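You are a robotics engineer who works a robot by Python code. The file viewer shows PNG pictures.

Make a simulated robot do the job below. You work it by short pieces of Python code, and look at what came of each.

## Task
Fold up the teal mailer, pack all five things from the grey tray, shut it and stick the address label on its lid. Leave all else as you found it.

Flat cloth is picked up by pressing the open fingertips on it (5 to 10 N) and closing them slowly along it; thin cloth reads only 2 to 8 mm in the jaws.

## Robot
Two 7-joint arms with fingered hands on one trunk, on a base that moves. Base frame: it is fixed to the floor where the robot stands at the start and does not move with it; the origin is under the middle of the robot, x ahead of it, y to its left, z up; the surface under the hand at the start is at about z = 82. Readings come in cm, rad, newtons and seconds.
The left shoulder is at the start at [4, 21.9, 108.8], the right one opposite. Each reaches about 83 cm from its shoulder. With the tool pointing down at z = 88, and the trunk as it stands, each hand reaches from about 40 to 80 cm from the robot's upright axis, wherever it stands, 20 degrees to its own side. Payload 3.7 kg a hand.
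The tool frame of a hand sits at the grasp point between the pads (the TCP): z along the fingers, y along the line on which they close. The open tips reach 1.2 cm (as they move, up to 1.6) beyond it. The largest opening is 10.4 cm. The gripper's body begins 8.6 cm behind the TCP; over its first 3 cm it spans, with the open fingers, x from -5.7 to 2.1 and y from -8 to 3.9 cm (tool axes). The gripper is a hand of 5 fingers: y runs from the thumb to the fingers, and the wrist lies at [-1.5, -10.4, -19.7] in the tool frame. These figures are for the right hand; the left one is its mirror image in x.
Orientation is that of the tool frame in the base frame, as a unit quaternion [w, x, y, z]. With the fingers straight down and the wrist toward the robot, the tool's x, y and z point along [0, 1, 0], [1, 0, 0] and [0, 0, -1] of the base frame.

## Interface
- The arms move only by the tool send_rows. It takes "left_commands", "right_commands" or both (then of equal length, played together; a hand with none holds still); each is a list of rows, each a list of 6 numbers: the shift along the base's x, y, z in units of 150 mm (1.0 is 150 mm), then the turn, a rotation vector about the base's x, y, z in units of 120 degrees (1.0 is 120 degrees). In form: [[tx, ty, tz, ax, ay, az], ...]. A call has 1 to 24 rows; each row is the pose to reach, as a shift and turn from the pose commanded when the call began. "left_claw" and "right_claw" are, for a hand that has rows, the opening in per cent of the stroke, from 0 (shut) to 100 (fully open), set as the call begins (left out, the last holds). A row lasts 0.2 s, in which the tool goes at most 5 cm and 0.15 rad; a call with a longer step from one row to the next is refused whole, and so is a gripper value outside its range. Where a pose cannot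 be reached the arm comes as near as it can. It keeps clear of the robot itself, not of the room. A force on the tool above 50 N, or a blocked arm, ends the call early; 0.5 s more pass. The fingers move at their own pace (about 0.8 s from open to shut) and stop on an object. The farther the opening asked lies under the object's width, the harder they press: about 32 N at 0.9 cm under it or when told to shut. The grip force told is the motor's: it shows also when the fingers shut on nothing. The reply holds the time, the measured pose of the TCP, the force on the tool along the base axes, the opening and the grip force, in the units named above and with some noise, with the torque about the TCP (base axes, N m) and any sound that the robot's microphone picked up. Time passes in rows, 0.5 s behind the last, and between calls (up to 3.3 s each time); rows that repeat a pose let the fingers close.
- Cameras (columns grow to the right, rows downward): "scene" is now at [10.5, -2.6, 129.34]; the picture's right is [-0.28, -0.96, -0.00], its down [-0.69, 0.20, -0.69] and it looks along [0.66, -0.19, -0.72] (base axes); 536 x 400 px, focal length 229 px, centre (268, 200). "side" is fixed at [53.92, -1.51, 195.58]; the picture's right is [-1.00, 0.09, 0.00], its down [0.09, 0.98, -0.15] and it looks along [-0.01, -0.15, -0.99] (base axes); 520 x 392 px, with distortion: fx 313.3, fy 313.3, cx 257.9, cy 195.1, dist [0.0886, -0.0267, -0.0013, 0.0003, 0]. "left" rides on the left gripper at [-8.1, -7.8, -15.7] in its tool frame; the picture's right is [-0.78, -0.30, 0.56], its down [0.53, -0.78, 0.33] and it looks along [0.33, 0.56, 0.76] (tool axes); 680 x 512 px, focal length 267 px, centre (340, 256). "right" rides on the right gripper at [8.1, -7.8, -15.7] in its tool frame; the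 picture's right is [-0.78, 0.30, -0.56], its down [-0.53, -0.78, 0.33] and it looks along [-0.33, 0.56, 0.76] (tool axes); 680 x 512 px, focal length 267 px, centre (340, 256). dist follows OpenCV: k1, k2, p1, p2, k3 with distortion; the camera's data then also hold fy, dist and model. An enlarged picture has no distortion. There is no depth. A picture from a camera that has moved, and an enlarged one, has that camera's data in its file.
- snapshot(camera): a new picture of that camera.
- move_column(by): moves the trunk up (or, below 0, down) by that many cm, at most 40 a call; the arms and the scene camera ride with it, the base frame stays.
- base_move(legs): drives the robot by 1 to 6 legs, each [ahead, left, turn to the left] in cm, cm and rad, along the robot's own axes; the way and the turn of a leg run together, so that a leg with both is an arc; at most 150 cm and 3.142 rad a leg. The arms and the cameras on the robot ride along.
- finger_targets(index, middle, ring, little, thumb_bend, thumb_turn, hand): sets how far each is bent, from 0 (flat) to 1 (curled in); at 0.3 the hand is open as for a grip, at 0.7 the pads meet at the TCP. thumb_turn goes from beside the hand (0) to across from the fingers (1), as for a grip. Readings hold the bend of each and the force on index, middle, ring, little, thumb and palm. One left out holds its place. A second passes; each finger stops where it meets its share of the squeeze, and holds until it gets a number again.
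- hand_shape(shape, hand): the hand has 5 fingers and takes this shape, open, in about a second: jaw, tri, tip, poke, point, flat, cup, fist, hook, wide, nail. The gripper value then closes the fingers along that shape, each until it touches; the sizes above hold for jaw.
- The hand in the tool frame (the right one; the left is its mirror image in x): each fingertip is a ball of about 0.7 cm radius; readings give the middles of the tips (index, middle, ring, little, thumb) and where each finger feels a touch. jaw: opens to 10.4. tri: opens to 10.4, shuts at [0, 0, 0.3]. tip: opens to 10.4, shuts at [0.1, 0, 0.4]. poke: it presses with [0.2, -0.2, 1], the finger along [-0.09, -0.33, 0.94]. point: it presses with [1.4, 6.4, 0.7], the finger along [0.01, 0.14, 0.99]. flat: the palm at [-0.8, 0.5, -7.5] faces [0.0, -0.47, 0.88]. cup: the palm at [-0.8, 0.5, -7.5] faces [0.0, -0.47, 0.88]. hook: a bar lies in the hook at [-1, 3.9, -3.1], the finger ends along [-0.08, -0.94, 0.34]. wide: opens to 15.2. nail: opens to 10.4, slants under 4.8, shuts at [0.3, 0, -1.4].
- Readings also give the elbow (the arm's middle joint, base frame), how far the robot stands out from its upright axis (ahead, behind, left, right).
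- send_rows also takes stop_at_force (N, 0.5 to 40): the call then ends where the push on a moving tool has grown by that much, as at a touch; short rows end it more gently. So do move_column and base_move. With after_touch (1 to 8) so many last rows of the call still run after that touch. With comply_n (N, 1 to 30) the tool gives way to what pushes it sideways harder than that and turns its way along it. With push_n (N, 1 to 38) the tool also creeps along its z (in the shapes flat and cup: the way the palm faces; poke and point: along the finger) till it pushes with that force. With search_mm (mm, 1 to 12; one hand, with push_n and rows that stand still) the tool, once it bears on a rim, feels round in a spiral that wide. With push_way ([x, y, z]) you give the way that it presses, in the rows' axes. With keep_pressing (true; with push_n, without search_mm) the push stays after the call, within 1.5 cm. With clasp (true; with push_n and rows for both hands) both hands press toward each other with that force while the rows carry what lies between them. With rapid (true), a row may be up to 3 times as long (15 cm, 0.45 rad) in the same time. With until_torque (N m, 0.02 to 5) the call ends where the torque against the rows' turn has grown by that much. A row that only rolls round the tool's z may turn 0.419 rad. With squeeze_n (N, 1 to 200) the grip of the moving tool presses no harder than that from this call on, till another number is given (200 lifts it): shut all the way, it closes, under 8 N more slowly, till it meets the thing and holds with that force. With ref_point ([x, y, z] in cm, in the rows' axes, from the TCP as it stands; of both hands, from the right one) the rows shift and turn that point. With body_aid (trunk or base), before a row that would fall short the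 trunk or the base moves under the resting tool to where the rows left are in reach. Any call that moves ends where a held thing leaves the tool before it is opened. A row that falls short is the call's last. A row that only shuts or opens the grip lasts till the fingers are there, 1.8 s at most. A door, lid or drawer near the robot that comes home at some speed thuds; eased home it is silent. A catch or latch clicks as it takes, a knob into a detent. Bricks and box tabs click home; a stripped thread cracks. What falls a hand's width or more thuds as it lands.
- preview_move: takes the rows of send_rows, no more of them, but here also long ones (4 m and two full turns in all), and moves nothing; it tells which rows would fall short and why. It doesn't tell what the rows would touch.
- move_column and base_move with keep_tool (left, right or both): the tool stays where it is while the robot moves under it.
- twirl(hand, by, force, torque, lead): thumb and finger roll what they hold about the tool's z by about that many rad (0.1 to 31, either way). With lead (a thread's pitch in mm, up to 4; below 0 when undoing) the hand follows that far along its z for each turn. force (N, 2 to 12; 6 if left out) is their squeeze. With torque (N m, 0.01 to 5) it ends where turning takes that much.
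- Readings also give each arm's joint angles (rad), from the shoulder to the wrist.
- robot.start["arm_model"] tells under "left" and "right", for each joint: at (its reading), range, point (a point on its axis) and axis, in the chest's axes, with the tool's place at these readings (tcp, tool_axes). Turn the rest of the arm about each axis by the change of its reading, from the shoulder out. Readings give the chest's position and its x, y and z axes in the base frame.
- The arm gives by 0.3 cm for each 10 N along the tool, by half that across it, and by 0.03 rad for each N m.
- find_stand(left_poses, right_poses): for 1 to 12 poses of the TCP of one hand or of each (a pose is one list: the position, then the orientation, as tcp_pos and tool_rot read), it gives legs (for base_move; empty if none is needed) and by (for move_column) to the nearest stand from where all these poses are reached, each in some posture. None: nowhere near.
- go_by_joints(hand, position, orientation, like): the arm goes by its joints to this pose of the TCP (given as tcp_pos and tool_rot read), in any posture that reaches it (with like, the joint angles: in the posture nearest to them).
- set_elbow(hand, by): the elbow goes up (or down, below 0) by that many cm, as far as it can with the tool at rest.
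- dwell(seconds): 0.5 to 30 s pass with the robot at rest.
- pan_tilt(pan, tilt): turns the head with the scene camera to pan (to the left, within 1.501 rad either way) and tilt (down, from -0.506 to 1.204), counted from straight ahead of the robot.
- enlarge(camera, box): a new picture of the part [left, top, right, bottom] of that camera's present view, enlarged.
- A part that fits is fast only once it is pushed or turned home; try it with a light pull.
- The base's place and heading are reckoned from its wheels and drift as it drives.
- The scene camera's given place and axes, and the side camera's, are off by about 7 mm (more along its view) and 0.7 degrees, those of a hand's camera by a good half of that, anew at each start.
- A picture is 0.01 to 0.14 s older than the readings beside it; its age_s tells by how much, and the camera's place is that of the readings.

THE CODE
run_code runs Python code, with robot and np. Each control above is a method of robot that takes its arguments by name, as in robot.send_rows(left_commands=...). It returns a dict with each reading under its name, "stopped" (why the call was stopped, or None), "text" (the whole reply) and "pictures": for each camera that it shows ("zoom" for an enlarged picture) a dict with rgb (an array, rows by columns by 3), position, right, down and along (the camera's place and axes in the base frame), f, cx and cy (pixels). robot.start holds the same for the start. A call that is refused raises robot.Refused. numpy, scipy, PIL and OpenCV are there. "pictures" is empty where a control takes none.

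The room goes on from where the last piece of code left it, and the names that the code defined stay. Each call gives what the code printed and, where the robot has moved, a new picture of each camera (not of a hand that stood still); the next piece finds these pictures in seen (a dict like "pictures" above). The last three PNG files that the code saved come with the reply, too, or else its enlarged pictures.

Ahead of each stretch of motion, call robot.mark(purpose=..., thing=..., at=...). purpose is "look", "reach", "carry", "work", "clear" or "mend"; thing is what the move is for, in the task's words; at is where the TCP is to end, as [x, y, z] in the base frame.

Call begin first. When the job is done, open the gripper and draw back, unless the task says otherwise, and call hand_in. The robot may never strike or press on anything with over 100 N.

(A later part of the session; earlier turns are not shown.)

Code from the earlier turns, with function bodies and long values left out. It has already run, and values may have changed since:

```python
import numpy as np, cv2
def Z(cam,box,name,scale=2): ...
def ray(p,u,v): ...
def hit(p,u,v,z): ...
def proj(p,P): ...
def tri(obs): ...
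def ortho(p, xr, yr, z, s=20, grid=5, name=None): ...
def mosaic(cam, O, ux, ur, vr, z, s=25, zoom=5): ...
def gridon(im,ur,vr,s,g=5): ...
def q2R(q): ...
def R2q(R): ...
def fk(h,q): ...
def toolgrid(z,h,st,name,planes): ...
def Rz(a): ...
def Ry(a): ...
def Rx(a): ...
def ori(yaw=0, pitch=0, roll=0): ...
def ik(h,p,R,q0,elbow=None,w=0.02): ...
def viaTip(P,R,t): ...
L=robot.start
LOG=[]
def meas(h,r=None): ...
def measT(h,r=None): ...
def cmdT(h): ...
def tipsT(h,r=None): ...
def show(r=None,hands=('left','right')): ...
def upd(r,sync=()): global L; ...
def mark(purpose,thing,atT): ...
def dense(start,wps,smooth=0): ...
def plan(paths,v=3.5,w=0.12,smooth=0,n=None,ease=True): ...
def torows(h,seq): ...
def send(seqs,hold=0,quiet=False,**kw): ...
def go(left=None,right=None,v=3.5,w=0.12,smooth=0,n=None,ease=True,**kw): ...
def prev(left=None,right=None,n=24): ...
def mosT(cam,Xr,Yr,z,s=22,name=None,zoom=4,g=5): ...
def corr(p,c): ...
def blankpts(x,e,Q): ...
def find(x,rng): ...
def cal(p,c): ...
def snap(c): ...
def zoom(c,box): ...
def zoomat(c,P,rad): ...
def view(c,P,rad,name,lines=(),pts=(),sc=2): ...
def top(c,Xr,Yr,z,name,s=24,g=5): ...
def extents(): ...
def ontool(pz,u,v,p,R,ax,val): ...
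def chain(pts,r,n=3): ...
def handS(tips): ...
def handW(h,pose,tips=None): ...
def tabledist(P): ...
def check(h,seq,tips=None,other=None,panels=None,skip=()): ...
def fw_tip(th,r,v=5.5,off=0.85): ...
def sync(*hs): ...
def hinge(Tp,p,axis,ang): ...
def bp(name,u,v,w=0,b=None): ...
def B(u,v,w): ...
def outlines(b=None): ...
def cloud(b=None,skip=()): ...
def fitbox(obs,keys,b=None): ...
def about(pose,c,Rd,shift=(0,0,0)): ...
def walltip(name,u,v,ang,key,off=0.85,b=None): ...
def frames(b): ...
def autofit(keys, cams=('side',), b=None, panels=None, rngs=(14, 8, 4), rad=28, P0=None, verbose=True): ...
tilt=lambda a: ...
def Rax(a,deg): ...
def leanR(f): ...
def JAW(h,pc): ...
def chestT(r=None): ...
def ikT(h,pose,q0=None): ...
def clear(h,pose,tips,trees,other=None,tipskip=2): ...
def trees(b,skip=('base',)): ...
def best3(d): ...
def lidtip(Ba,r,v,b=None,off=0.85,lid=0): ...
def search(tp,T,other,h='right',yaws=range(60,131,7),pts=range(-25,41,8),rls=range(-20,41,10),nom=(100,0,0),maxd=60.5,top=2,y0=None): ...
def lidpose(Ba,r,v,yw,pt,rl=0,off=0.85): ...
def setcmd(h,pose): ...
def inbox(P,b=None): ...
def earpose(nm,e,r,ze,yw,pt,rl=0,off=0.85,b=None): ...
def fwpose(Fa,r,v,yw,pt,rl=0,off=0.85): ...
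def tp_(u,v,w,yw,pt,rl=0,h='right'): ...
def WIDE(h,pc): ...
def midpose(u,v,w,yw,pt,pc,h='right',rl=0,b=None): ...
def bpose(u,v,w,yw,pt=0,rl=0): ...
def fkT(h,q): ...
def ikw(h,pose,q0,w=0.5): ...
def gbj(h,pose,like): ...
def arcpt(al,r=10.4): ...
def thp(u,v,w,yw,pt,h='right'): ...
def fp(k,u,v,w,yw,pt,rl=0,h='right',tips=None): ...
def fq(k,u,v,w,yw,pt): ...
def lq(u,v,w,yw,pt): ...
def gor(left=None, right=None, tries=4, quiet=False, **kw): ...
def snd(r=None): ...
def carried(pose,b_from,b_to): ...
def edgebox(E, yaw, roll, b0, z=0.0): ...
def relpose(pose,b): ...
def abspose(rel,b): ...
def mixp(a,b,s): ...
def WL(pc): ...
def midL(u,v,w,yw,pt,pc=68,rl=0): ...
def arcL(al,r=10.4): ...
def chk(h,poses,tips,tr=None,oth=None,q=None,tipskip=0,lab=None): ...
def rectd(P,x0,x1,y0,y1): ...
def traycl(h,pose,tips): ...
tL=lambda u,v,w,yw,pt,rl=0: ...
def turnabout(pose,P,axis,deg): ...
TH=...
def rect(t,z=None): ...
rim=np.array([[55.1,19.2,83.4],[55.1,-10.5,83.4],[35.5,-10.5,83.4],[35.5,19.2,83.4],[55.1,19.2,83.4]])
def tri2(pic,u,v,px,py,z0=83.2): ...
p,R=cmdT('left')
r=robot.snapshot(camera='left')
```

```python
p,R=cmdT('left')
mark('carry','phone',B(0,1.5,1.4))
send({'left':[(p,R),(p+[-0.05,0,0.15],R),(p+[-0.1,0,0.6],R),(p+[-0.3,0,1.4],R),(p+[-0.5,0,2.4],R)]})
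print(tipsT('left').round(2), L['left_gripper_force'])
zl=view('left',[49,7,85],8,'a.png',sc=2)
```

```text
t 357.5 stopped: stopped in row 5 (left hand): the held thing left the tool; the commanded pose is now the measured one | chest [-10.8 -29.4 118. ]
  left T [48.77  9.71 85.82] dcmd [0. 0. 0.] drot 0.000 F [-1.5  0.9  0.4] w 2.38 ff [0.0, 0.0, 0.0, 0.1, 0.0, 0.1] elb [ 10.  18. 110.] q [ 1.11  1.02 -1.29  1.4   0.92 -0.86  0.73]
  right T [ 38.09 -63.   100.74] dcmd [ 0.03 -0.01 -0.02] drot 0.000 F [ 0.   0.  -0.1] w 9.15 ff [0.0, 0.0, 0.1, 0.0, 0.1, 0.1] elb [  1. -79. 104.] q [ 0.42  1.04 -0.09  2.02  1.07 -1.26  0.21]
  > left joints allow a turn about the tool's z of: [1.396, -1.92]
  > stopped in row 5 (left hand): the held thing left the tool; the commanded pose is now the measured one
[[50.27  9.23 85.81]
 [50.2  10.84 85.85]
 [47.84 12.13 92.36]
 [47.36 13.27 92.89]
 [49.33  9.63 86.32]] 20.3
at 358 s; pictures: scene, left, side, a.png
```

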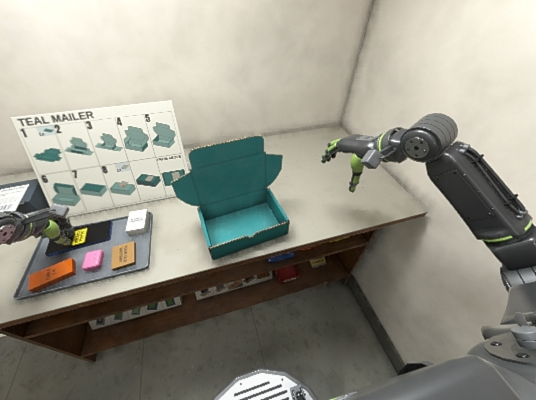

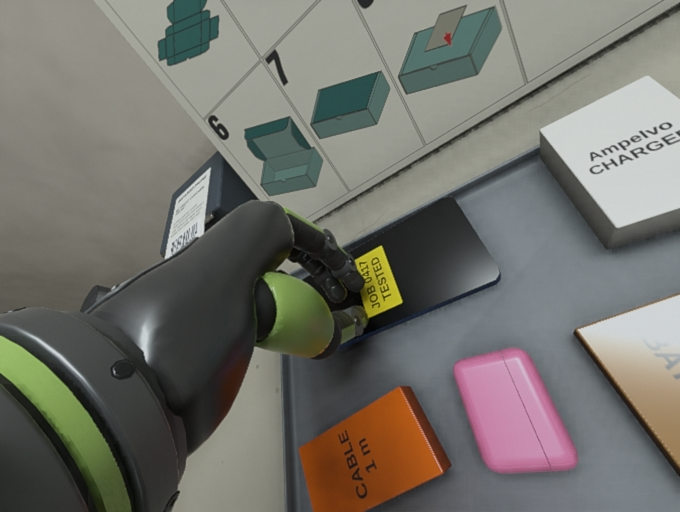

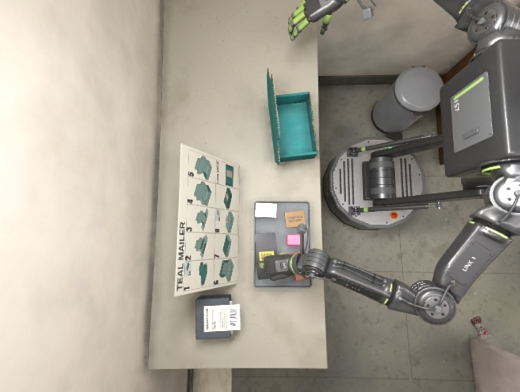

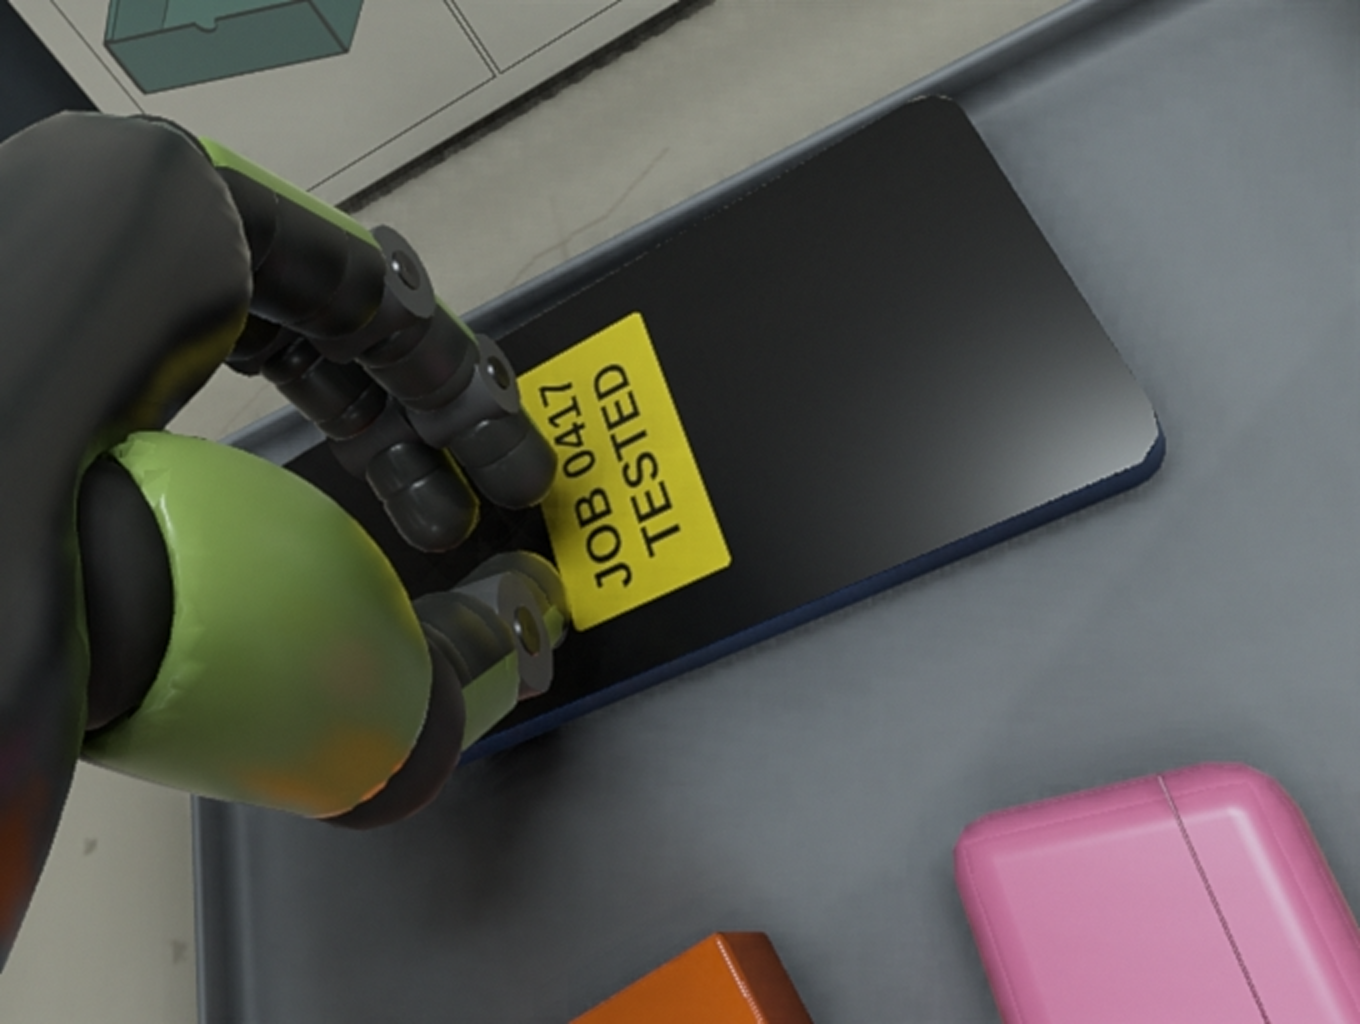

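```python
for z in (83.3,83.45): print(z,[hit(zl,*a,z).round(2) for a in [(520,335),(900,102),(520,725),(1100,478),(640,311),(732,564),(579,632)]])
zt=top('side',(40,58),(-3,20),83.3,'a.png',s=44,g=1)
zl2=view('left',[47,2,83],2.2,'b.png',sc=2)
```

```text
83.3 [array([54.51,  9.91, 83.3 ]), array([55.38,  1.71, 83.3 ]), array([47.1 , 11.46, 83.3 ]), array([47.89,  1.43, 83.3 ]), array([53.78,  7.34, 83.3 ]), array([48.53,  6.97, 83.3 ]), array([48.32,  9.97, 83.3 ])]
83.45 [array([54.41,  9.83, 83.45]), array([55.27,  1.71, 83.45]), array([47.06, 11.37, 83.45]), array([47.84,  1.43, 83.45]), array([53.69,  7.28, 83.45]), array([48.48,  6.92, 83.45]), array([48.26,  9.89, 83.45])]
at 358 s; pictures: a.png, b.png
```

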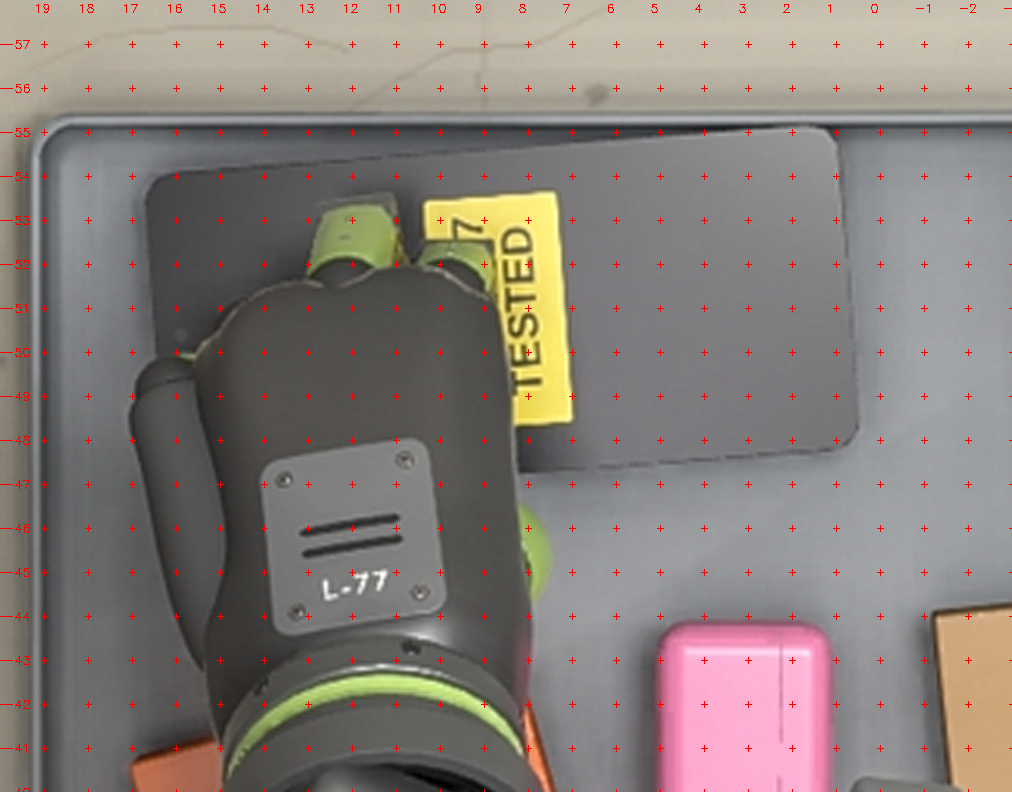

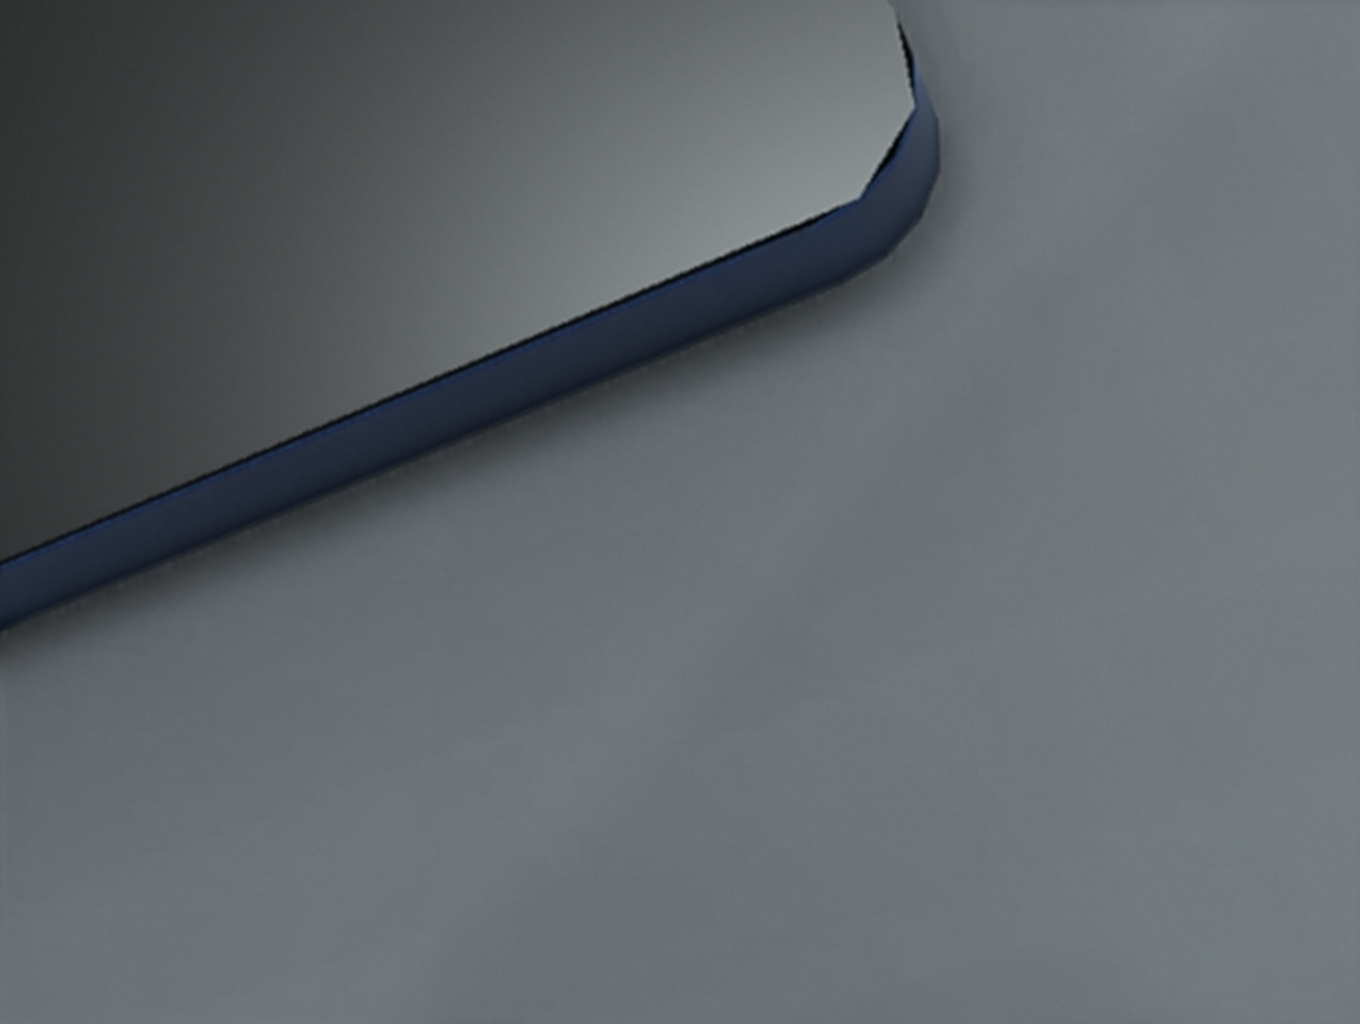

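```python
for zt_ in (83.2,83.3,83.4):
    A=hit(zl2,400,384,zt_); A2=hit(zl2,800,220,zt_); t=(A2-A)/np.linalg.norm(A2-A); nrm=np.cross(t,[0,0,1])
    out=[]
    for (u,v) in [(400,466),(800,303)]:
        d=ray(zl2,u,v); s=((A-zl2['position'])@nrm)/(d@nrm); out.append((zl2['position']+s*d)[2].round(2))
    print(zt_,A.round(2),out)
for r in LOG[-5:]: print(r['time_s'],r['left_width'],r['left_bend'],r['left_fingertips'][:2],r['left_fingertips'][4])
```

```text
83.2 [47.84  2.83 83.2 ] [np.float64(82.1), np.float64(82.13)]
83.3 [47.81  2.82 83.3 ] [np.float64(82.2), np.float64(82.24)]
83.4 [47.77  2.81 83.4 ] [np.float64(82.31), np.float64(82.34)]
350.6 9.69 [0.32, 0.3, 0.93, 0.93, 0.34, 0.98] [[-0.85, 5.44, 0.4], [0.92, 5.87, 0.36]] [0.0, -5.9, 0.2]
352.6 9.0 [0.36, 0.37, 0.95, 0.96, 0.37, 0.98] [[-0.83, 4.65, 0.56], [0.88, 5.14, 0.44]] [-0.01, -5.24, 0.28]
354.5 8.58 [0.36, 0.36, 0.95, 0.96, 0.37, 0.98] [[-0.87, 5.09, 0.29], [0.88, 5.14, 0.44]] [-0.01, -5.24, 0.28]
355.8 7.3 [0.4, 0.39, 0.95, 0.96, 0.45, 0.99] [[-0.85, 4.64, 0.33], [0.9, 4.78, 0.41]] [-0.01, -3.93, 0.32]
357.5 2.38 [0.68, 0.66, 1.0, 1.0, 0.82, 1.0] [[-0.71, 1.4, 0.05], [0.89, 1.59, 0.01]] [-0.17, 0.55, -0.49]
at 358 s; pictures: none, as the robot has not moved
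```

```python
mark('mend','phone',[48.2,8.5,84.4])
R=ori(6,0)
go(left=[(np.array([49.9,8.5,85.0]),R),(np.array([49.9,8.5,84.0]),R)],v=0.6,ease=False,stop_at_force=2.5)
print(tipsT('left').round(2))
```

```text
t 360.0 stopped: stopped in row 5 (left hand): the force on the tool changed by as much as was asked; the commanded pose now lies on the row's line, as far along as the tool got | chest [-10.8 -29.4 118. ]
  left T [49.95  8.3  84.4 ] dcmd [0. 0. 0.] drot 0.000 F [ 0.  -0.4 -0.5] w 0.0 ff [0.0, 0.0, 0.1, 0.0, 0.1, 0.0] elb [ 12.  17. 110.] q [ 1.11  0.95 -1.3   1.32  0.97 -0.84  0.63]
  right T [ 38.08 -63.02 100.73] dcmd [ 0.02 -0.03 -0.03] drot 0.000 F [-0.2 -1.4 -0.5] w 9.15 ff [0.0, 0.0, 0.0, 0.1, 0.0, 0.0] elb [  1. -79. 104.] q [ 0.42  1.04 -0.09  2.02  1.07 -1.26  0.21]
  > left joints allow a turn about the tool's z of: [1.222, -1.745]
  > stopped in row 5 (left hand): the force on the tool changed by as much as was asked; the commanded pose now lies on the row's line, as far along as the tool got
[[50.27  7.64 84.01]
 [50.21  9.48 84.17]
 [49.08 10.74 90.72]
 [48.88 11.77 91.34]
 [50.1   8.46 84.27]]
at 360 s; pictures: scene, left, side
```

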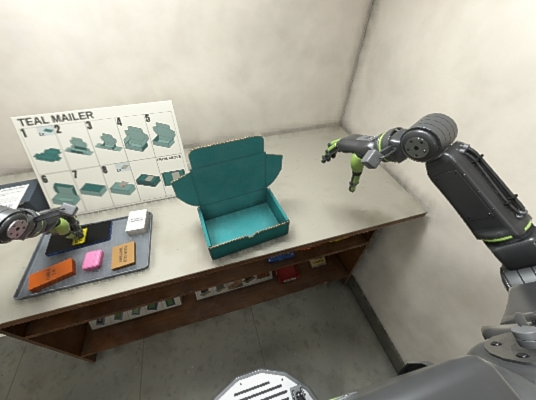

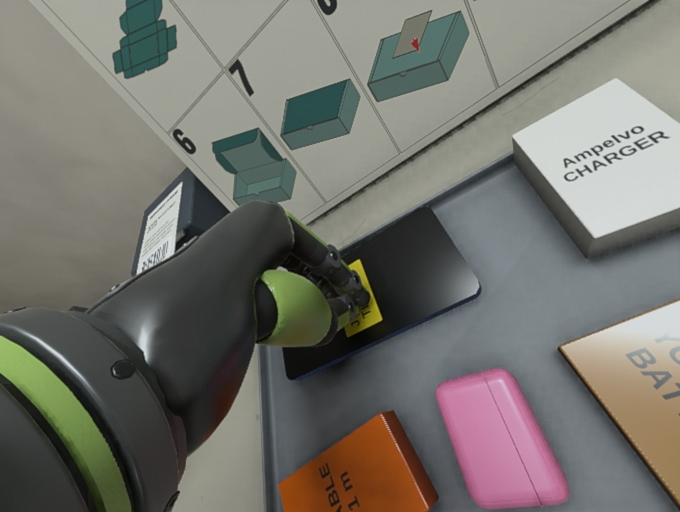

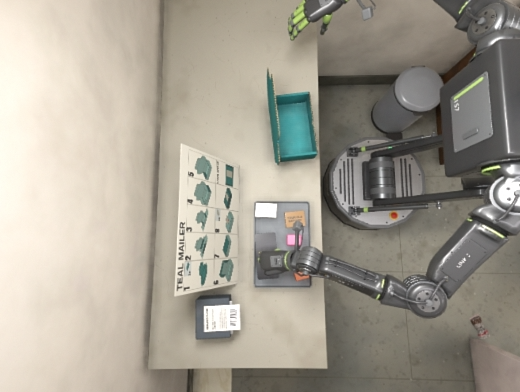

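```python
p,R=cmdT('left')
send({'left':[(p,R),(p,R)]+[(p+[-d,0,0],R) for d in (0.3,0.7,1.1,1.5,1.75)]},push_n=5)
print(tipsT('left').round(2))
zt=top('side',(40,58),(-3,20),83.3,'a.png',s=44,g=1)
```

```text
t 361.9 stopped: None | chest [-11.  -29.3 117.9]
  left T [48.25  8.51 84.51] dcmd [0. 0. 0.] drot 0.000 F [-0.   1.1  4.2] w 0.0 ff [0.1, 0.0, 0.0, 0.0, 0.0, 0.1] elb [ 10.  18. 109.] q [ 1.09  1.   -1.29  1.4   0.94 -0.85  0.68]
  right T [ 37.86 -63.02 100.81] dcmd [-0.2  -0.03  0.05] drot 0.000 F [-0.2 -0.2 -0.3] w 9.15 ff [0.0, 0.0, 0.1, 0.0, 0.1, 0.0] elb [  1. -79. 104.] q [ 0.42  1.04 -0.09  2.02  1.07 -1.26  0.21]
  > left joints allow a turn about the tool's z of: [1.222, -1.92]
[[48.67  7.58 84.16]
 [48.37  9.47 84.3 ]
 [47.51 10.98 91.02]
 [47.23 12.12 91.5 ]
 [48.61  8.47 84.54]]
at 362 s; pictures: scene, left, side, a.png
```

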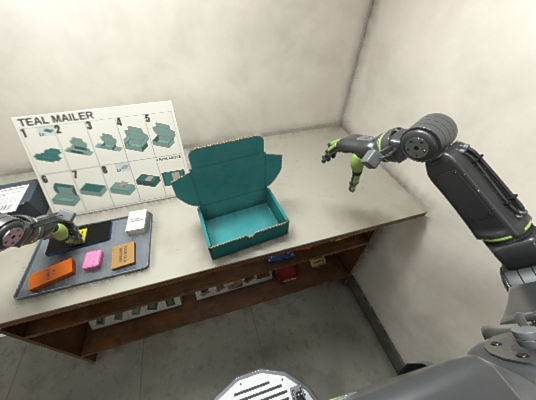

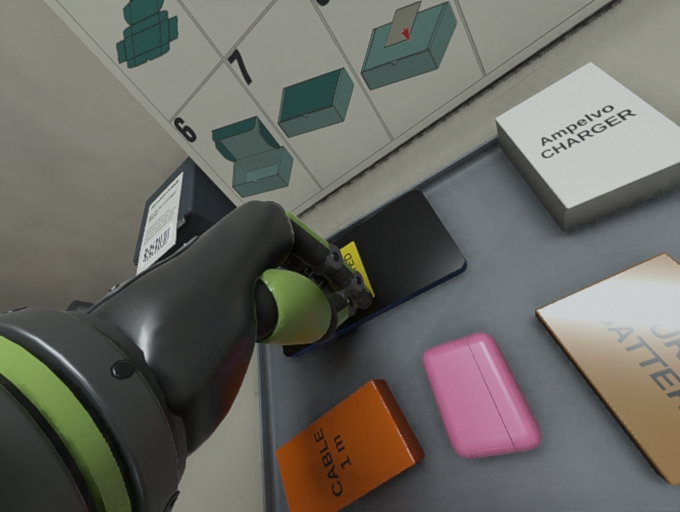

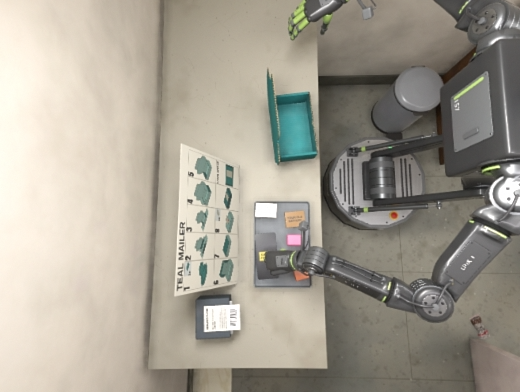

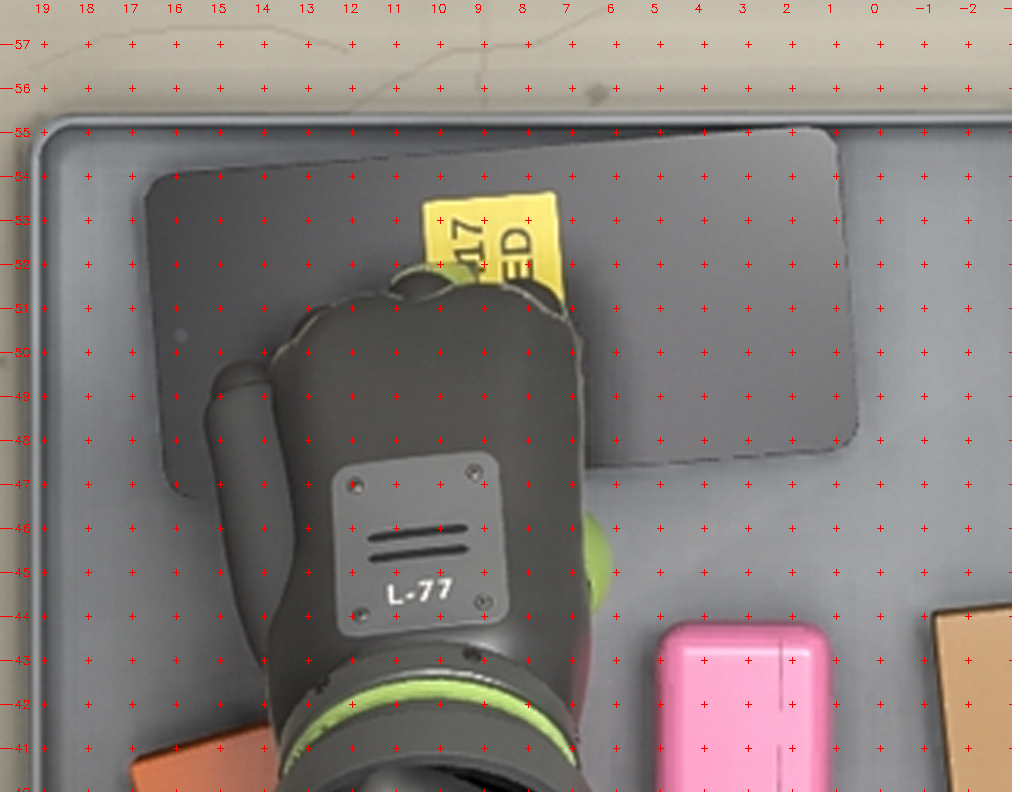

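```python
print(L['text'])
zl=view('left',tipsT('left')[0],2.5,'a.png',pts=list(tipsT('left')[[0,1,4]]),sc=2)
zc=view('scene',tipsT('left')[0],5,'b.png',pts=list(tipsT('left')[[0,1,4]]),sc=2)
```

```text
time_s: 361.9
left_tcp_pos: [48.82, 4.1, 84.51]
left_tool_rot: [0.002, 0.702, 0.712, 0.002]
left_ft_force: [0.1, 1.1, 4.2]
left_torque: [-0.05, -0.03, 0.01]
left_width: 0.0
left_gripper_force: 19.7
left_shape: tri
left_bend: [0.71, 0.71, 1.0, 1.0, 0.7, 1.0]
left_finger forces: [0.1, 0.0, 0.0, 0.0, 0.0, 0.1]
left_fingertips: [[-0.97, 0.32, 0.35], [0.94, 0.22, 0.21], [2.54, -0.44, -6.51], [3.7, -0.59, -6.99], [-0.08, 0.36, -0.03]]
left_joint angles: [1.086, 1.002, -1.29, 1.401, 0.944, -0.846, 0.677]
left_elbow: [11.71, 17.24, 109.43]
right_tcp_pos: [31.99, -66.19, 100.81]
right_tool_rot: [0.066, 0.64, 0.762, 0.079]
right_ft_force: [-0.2, -0.2, -0.3]
right_torque: [0.0, 0.02, 0.03]
right_width: 9.15
right_gripper_force: 0.1
right_shape: jaw
right_bend: [0.35, 0.35, 0.35, 0.35, 0.34, 0.98]
right_finger forces: [0.0, 0.0, 0.1, 0.0, 0.1, 0.0]
right_fingertips: [[0.54, 5.26, 0.28], [-1.09, 5.25, 0.46], [-2.72, 5.27, -0.03], [-4.25, 5.32, -1.62], [0.05, -5.32, 0.25]]
right_joint angles: [0.421, 1.04, -0.094, 2.016, 1.072, -1.257, 0.208]
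right_elbow: [-6.41, -78.43, 103.87]
left joints allow a turn about the tool's z of: [1.222, -1.92]
trunk travel left (down, up): [-41.7, 5.5]
robot x, y, heading: [-13.97, -28.42, -0.097]
stands out: [63.4, 33.2, 54.3, 57.0]
chest position: [-13.62, -28.19, 117.93]
chest axes: [[0.995, -0.0994, -0.0014], [0.0994, 0.995, 0.0005], [0.0013, -0.0007, 1.0]]
head pan, tilt: [-0.284, 0.806]
at 362 s; pictures: a.png, b.png
```

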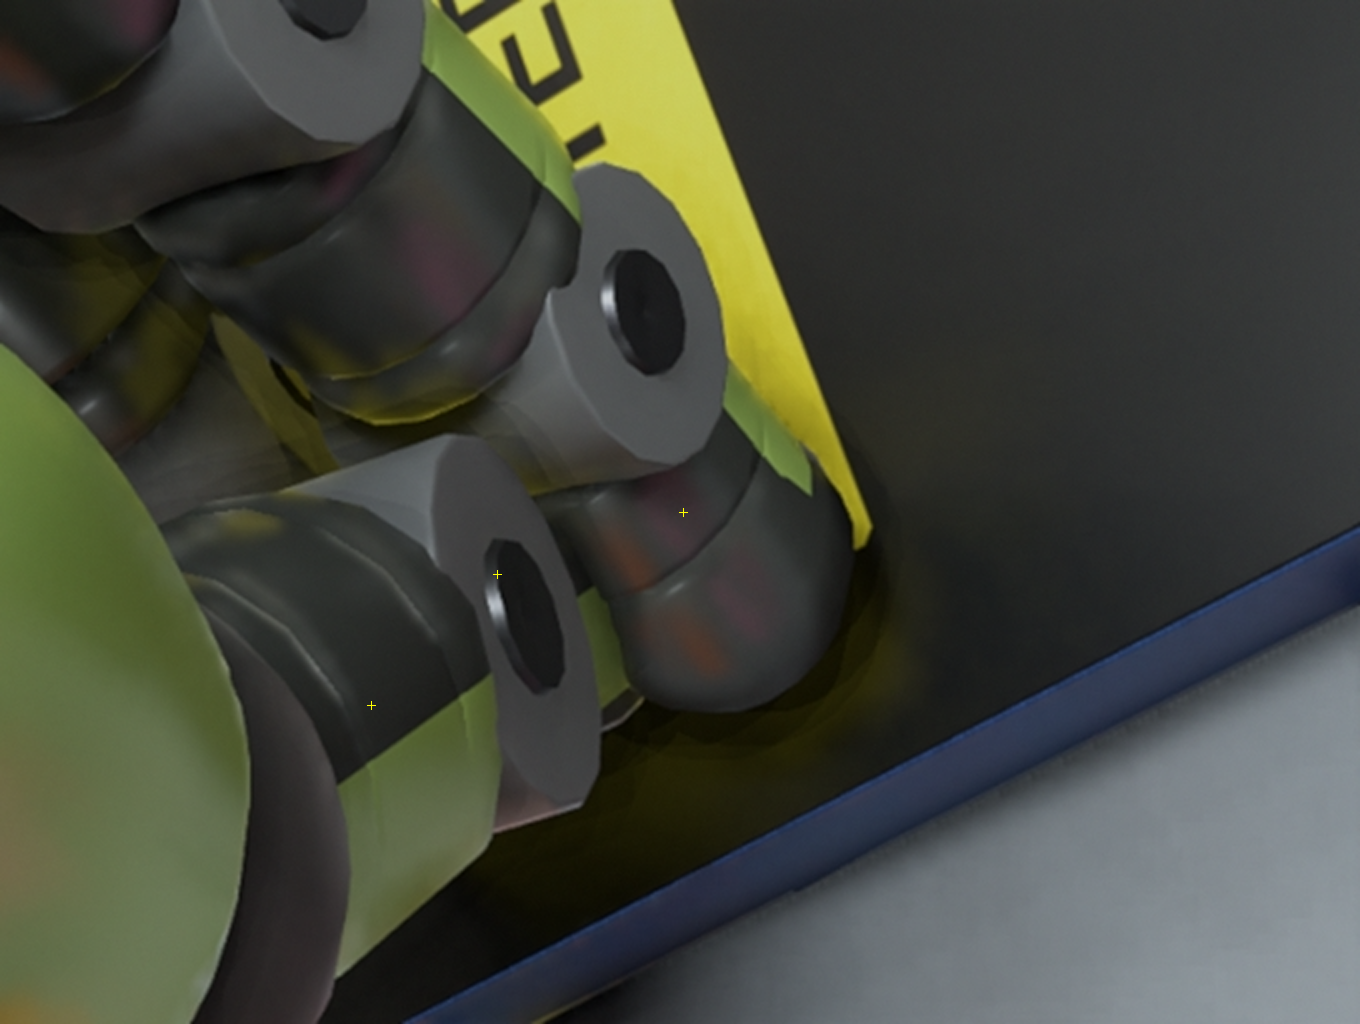

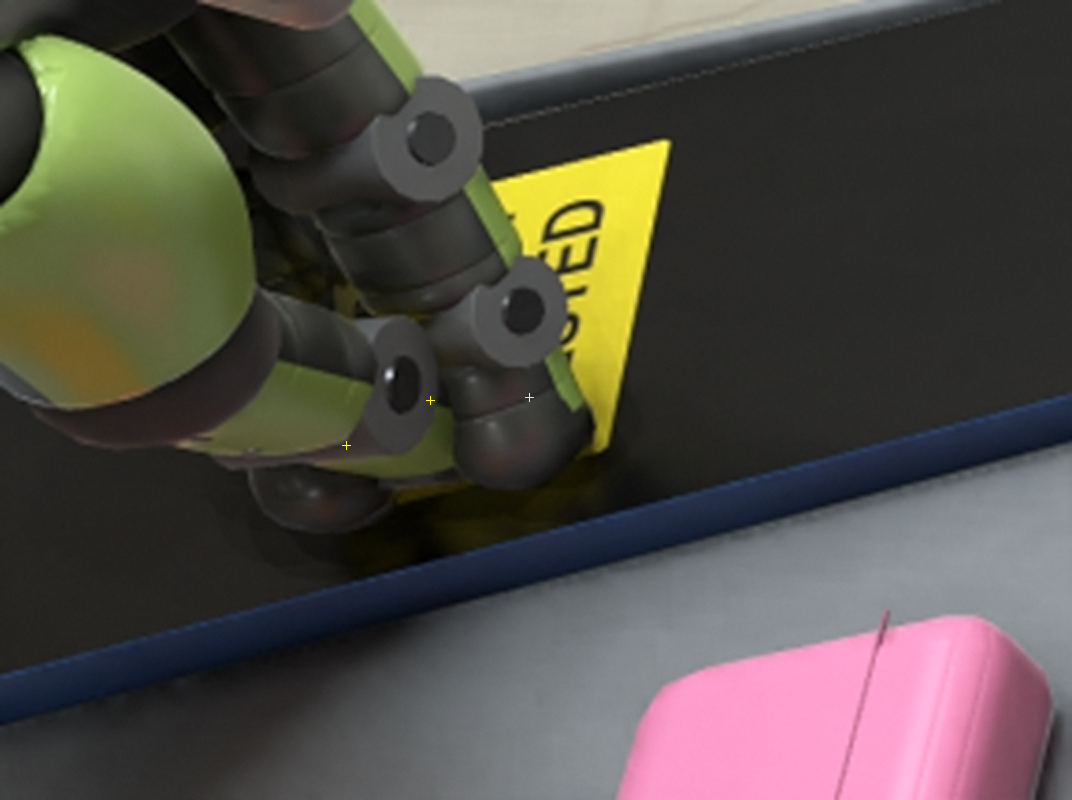

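```python
R=ori(5,-3)
p,_=cmdT('left')
go(left=[(p+[0.5,0,0.9],R),(np.array([50.15,8.3,85.2]),R)],n=4,ease=False,left_claw=55,quiet=True)
print(tipsT('left').round(2))
go(left=[(np.array([50.15,8.3,84.2]),R)],v=0.35,ease=False,stop_at_force=3)
print(tipsT('left').round(2))
```

```text
[[53.59  7.63 84.4 ]
 [53.45  9.3  84.33]
 [49.56 10.6  90.64]
 [49.34 11.72 91.13]
 [46.35  7.84 84.86]]
t 364.6 stopped: stopped in row 3 (left hand): the force on the tool changed by as much as was asked; the commanded pose now lies on the row's line, as far along as the tool got | chest [-10.8 -29.3 118. ]
  left T [50.07  8.13 84.69] dcmd [0. 0. 0.] drot 0.000 F [-0.1 -0.2  0.6] w 5.63 ff [0.1, 0.7, 0.0, 0.0, 0.1, 0.0] elb [ 13.  16. 110.] q [ 1.13  0.91 -1.28  1.25  1.05 -0.9   0.53]
  right T [ 38.15 -63.   100.67] dcmd [ 0.09 -0.01 -0.09] drot 0.000 F [-0.2 -0.  -0.6] w 9.15 ff [0.0, 0.0, 0.0, 0.1, 0.0, 0.0] elb [  1. -78. 104.] q [ 0.42  1.04 -0.09  2.02  1.07 -1.26  0.21]
  > left_touch: [-, [1.33, 3.42, 1.18], -, -, -]
  > left joints allow a turn about the tool's z of: [1.047, -1.745]
  > stopped in row 3 (left hand): the force on the tool changed by as much as was asked; the commanded pose now lies on the row's line, as far along as the tool got
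[[53.74  7.55 84.13]
 [53.45  9.26 84.05]
 [49.44 10.6  90.36]
 [49.34 11.68 90.85]
 [46.35  7.8  84.58]]
at 365 s; pictures: scene, left, side
```

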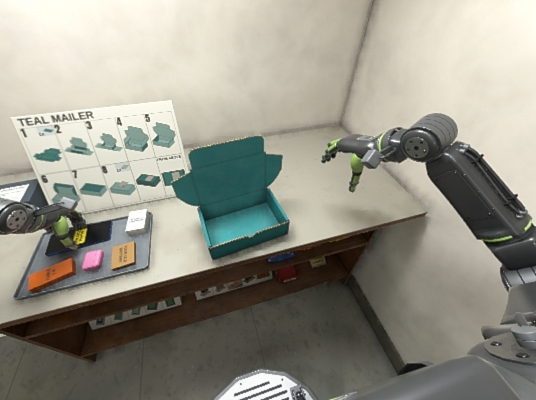

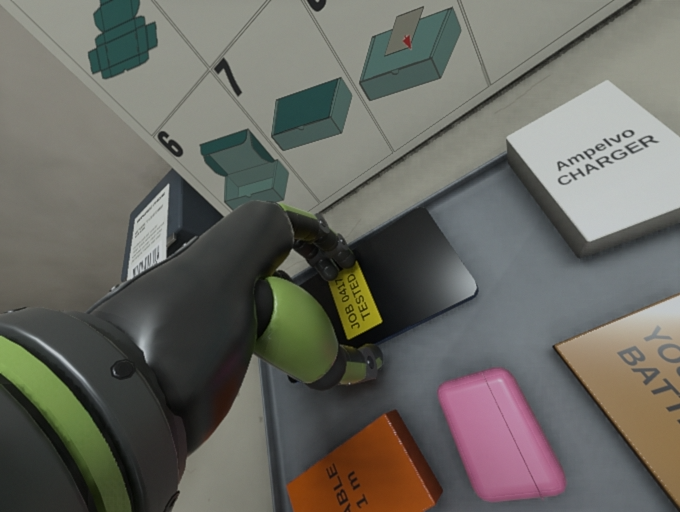

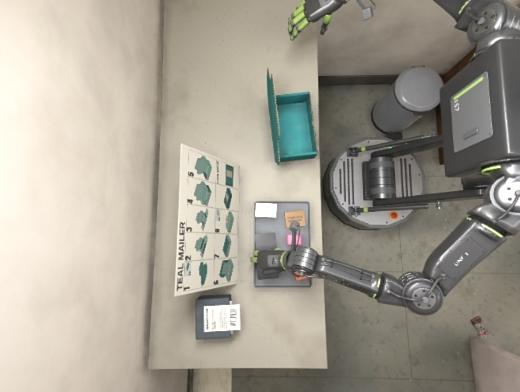

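```python
p,R=cmdT('left')
send({'left':[(p,R)]+[(p+[-d,0,0],R) for d in (0.25,0.65,1.1,1.5,1.75)]},push_n=5)
print(tipsT('left').round(2))
zt=top('side',(40,58),(-3,20),83.3,'a.png',s=44,g=1)
```

```text
t 366.3 stopped: None | chest [-10.9 -29.3 117.8]
  left T [48.32  8.14 84.56] dcmd [0. 0. 0.] drot 0.000 F [1.7 0.4 4.1] w 5.63 ff [3.0, 1.1, 0.1, 0.0, 0.0, 0.1] elb [ 11.  17. 110.] q [ 1.11  0.97 -1.28  1.35  1.02 -0.9   0.59]
  right T [ 38.1  -63.03 100.68] dcmd [ 0.04 -0.04 -0.08] drot 0.000 F [-0.2 -0.  -0.4] w 9.15 ff [0.0, 0.0, 0.1, 0.1, 0.0, 0.1] elb [  1. -78. 104.] q [ 0.42  1.04 -0.09  2.02  1.07 -1.26  0.21]
  > left_touch: [[-1.31, 3.75, 1.13], [1.26, 3.43, 1.19], -, -, -]
  > left joints allow a turn about the tool's z of: [1.222, -1.745]
[[51.99  7.56 84.02]
 [51.59  9.36 83.98]
 [47.65 10.6  90.23]
 [47.55 11.68 90.73]
 [44.6   7.82 84.42]]
at 366 s; pictures: scene, left, side, a.png
```

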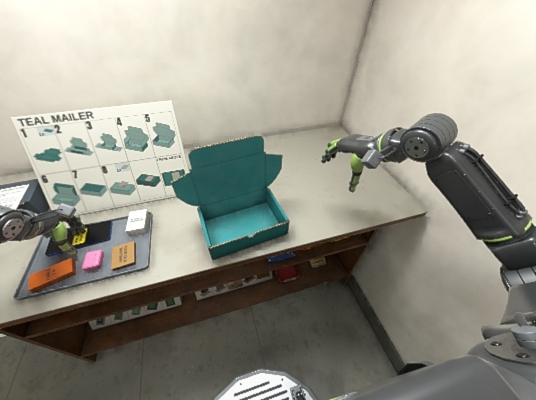

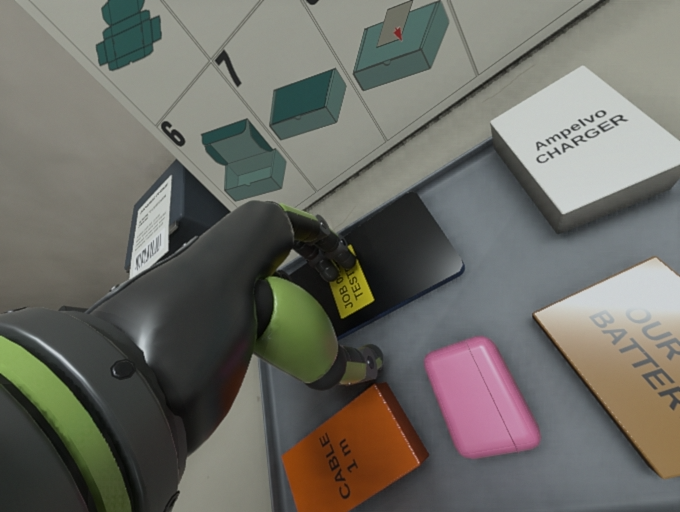

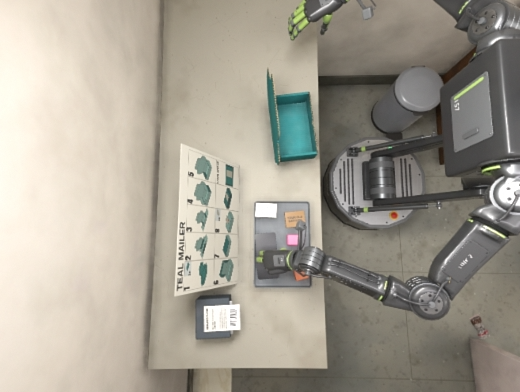

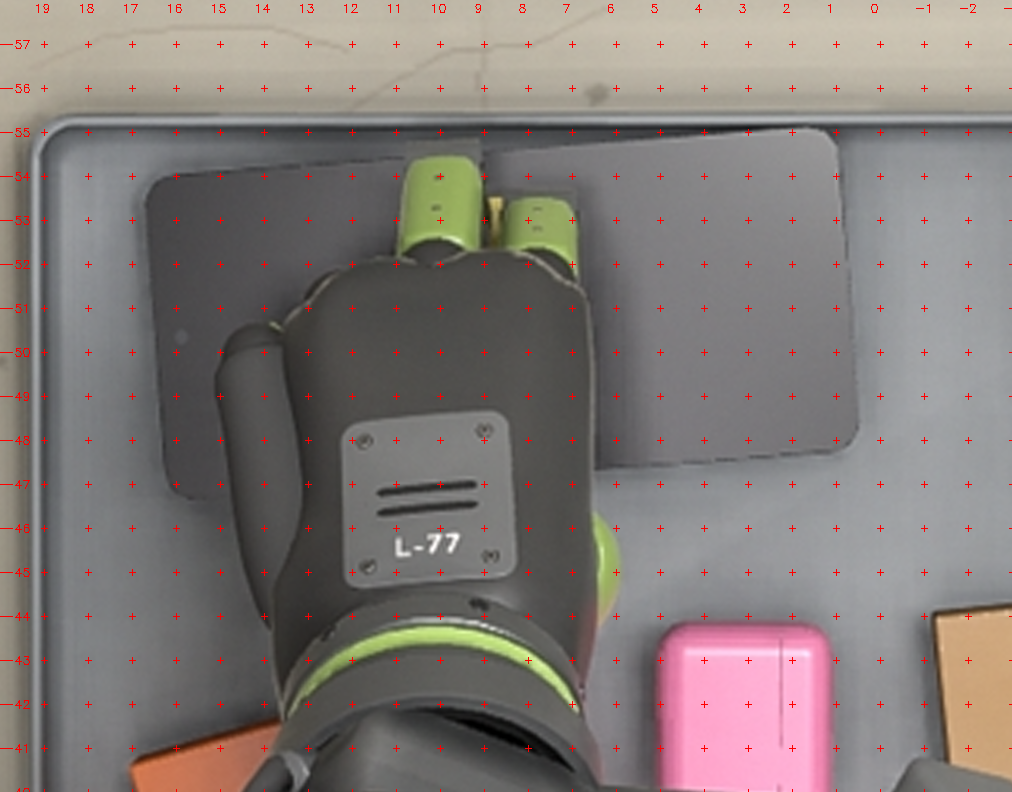

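```python
R=ori(0,-3)
p,_=cmdT('left')
go(left=[(p+[0.3,0.8,0.8],ori(4,-3)),(np.array([49.85,13.9,85.3]),R)],v=1.6,left_claw=78,quiet=True,hold=1)
T_=tipsT('left'); print(T_.round(2),L['left_fingertips'])
zs=view('side',[54,13,84],4,'a.png',pts=list(tipsT('left')[:2]),sc=2)
```

```text
[[54.41 13.   84.33]
 [54.5  14.86 84.34]
 [49.33 16.46 90.69]
 [49.34 17.55 91.17]
 [44.8  13.91 84.92]] [[-0.91, 4.73, 0.41], [0.95, 4.8, 0.39], [2.51, -0.74, -5.64], [3.6, -0.77, -6.13], [-0.05, -4.91, 0.39]]
at 368 s; pictures: scene, left, side, a.png
```

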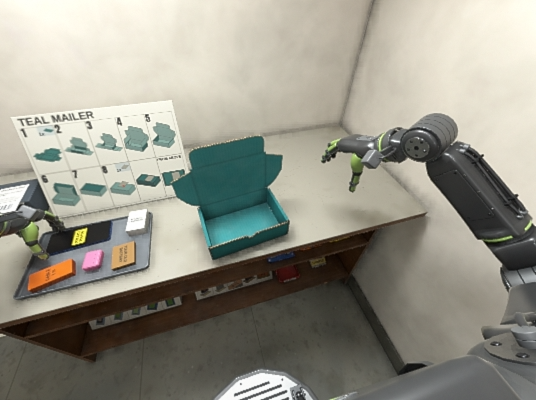

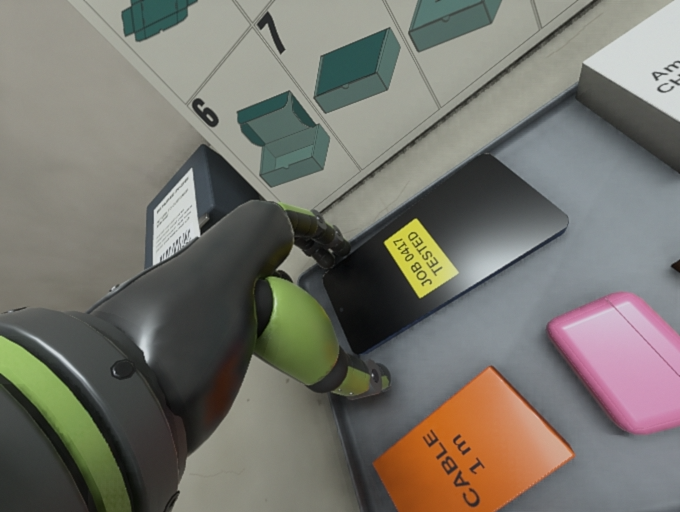

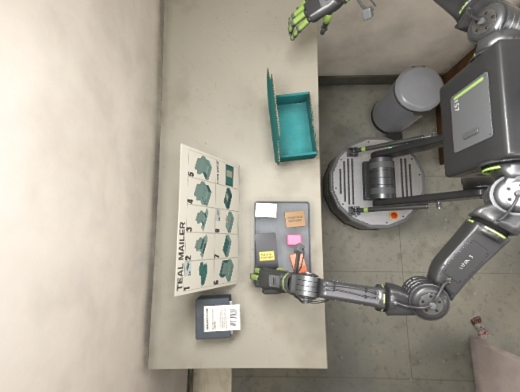

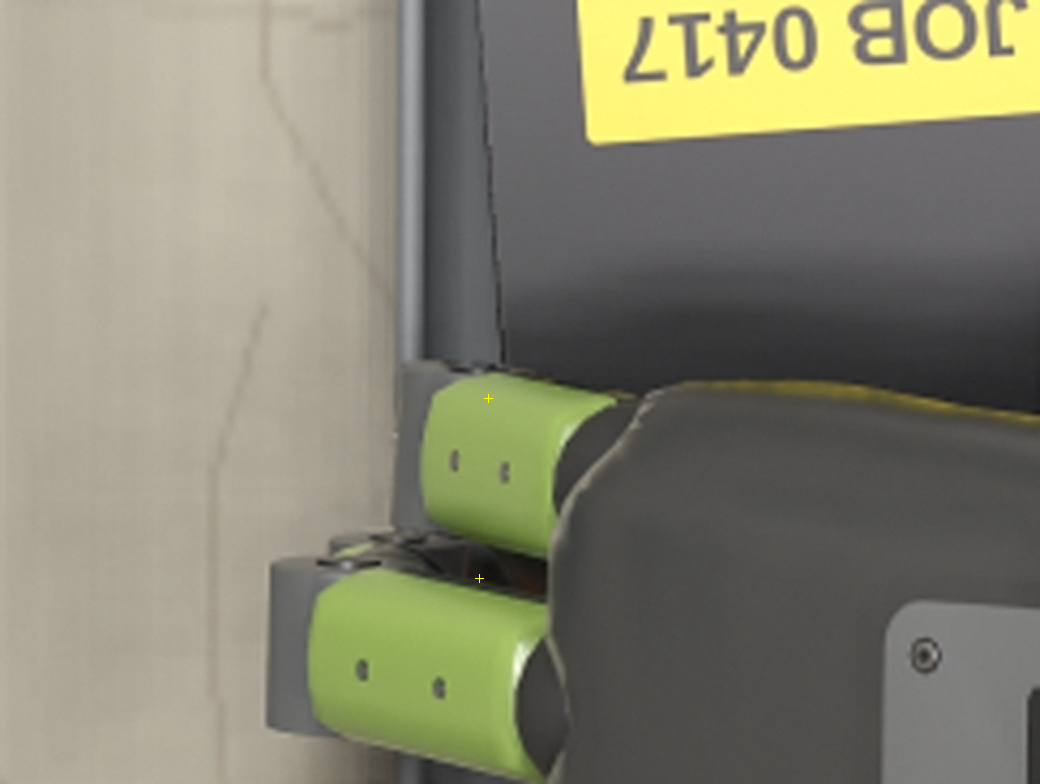

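```python
p,R=cmdT('left')
go(left=[(p+[0.12,0,-0.3],R),(p+[0.1,0,-0.9],R)],v=0.3,ease=False,stop_at_force=2.5,quiet=True)
print(tipsT('left').round(2)); show(hands=('left',))
p,R=cmdT('left')
send({'left':[(p+[-d,0,0],R) for d in (0,0.15,0.35,0.6,0.9,1.2,1.45,1.6)]},push_n=3.5)
print(tipsT('left').round(2))
zt=top('side',(40,58),(-3,20),83.3,'a.png',s=44,g=1)
```

```text
[[54.72 13.11 83.9 ]
 [54.67 14.96 83.83]
 [49.61 16.57 90.23]
 [49.61 17.67 90.71]
 [45.1  13.99 84.46]]
t 369.4 stopped: stopped in row 4 (left hand): the force on the tool changed by as much as was asked; the commanded pose now lies on the row's line, as far along as the tool got | chest [-10.9 -29.3 117.8]
  left T [50.02 14.03 84.57] dcmd [0. 0. 0.] drot 0.000 F [0.9 0.1 1.4] w 8.13 ff [2.0, 0.1, 0.0, 0.0, 0.0, 0.0] elb [ 12.  17. 110.] q [ 1.11  0.95 -1.22  1.09  1.27 -0.83  0.15]
  > left_touch: [[-0.86, 4.55, 0.93], -, -, -, -]
  > left joints allow a turn about the tool's z of: [0.698, -1.745]
  > stopped in row 4 (left hand): the force on the tool changed by as much as was asked; the commanded pose now lies on the row's line, as far along as the tool got
t 371.2 stopped: None | chest [-10.9 -29.3 117.8]
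  left T [48.47 13.94 84.35] dcmd [0. 0. 0.] drot 0.000 F [1.6 0.2 3.4] w 8.06 ff [3.3, 0.0, 0.0, 0.1, 0.1, 0.0] elb [ 10.  18. 110.] q [ 1.08  1.   -1.22  1.18  1.25 -0.83  0.21]
  right T [ 38.1  -63.02 100.69] dcmd [ 0.04 -0.03 -0.07] drot 0.000 F [-0.5  0.1 -0.4] w 9.15 ff [0.0, 0.1, 0.1, 0.1, 0.0, 0.1] elb [  1. -79. 104.] q [ 0.42  1.04 -0.09  2.02  1.07 -1.26  0.21]
  > left_touch: [[-0.88, 4.47, 0.83], -, -, -, -]
  > left joints allow a turn about the tool's z of: [0.873, -1.745]
[[53.17 13.01 83.69]
 [53.23 14.77 83.68]
 [48.04 16.48 90.01]
 [48.03 17.57 90.49]
 [43.54 13.9  84.22]]
at 371 s; pictures: scene, left, side, a.png
```

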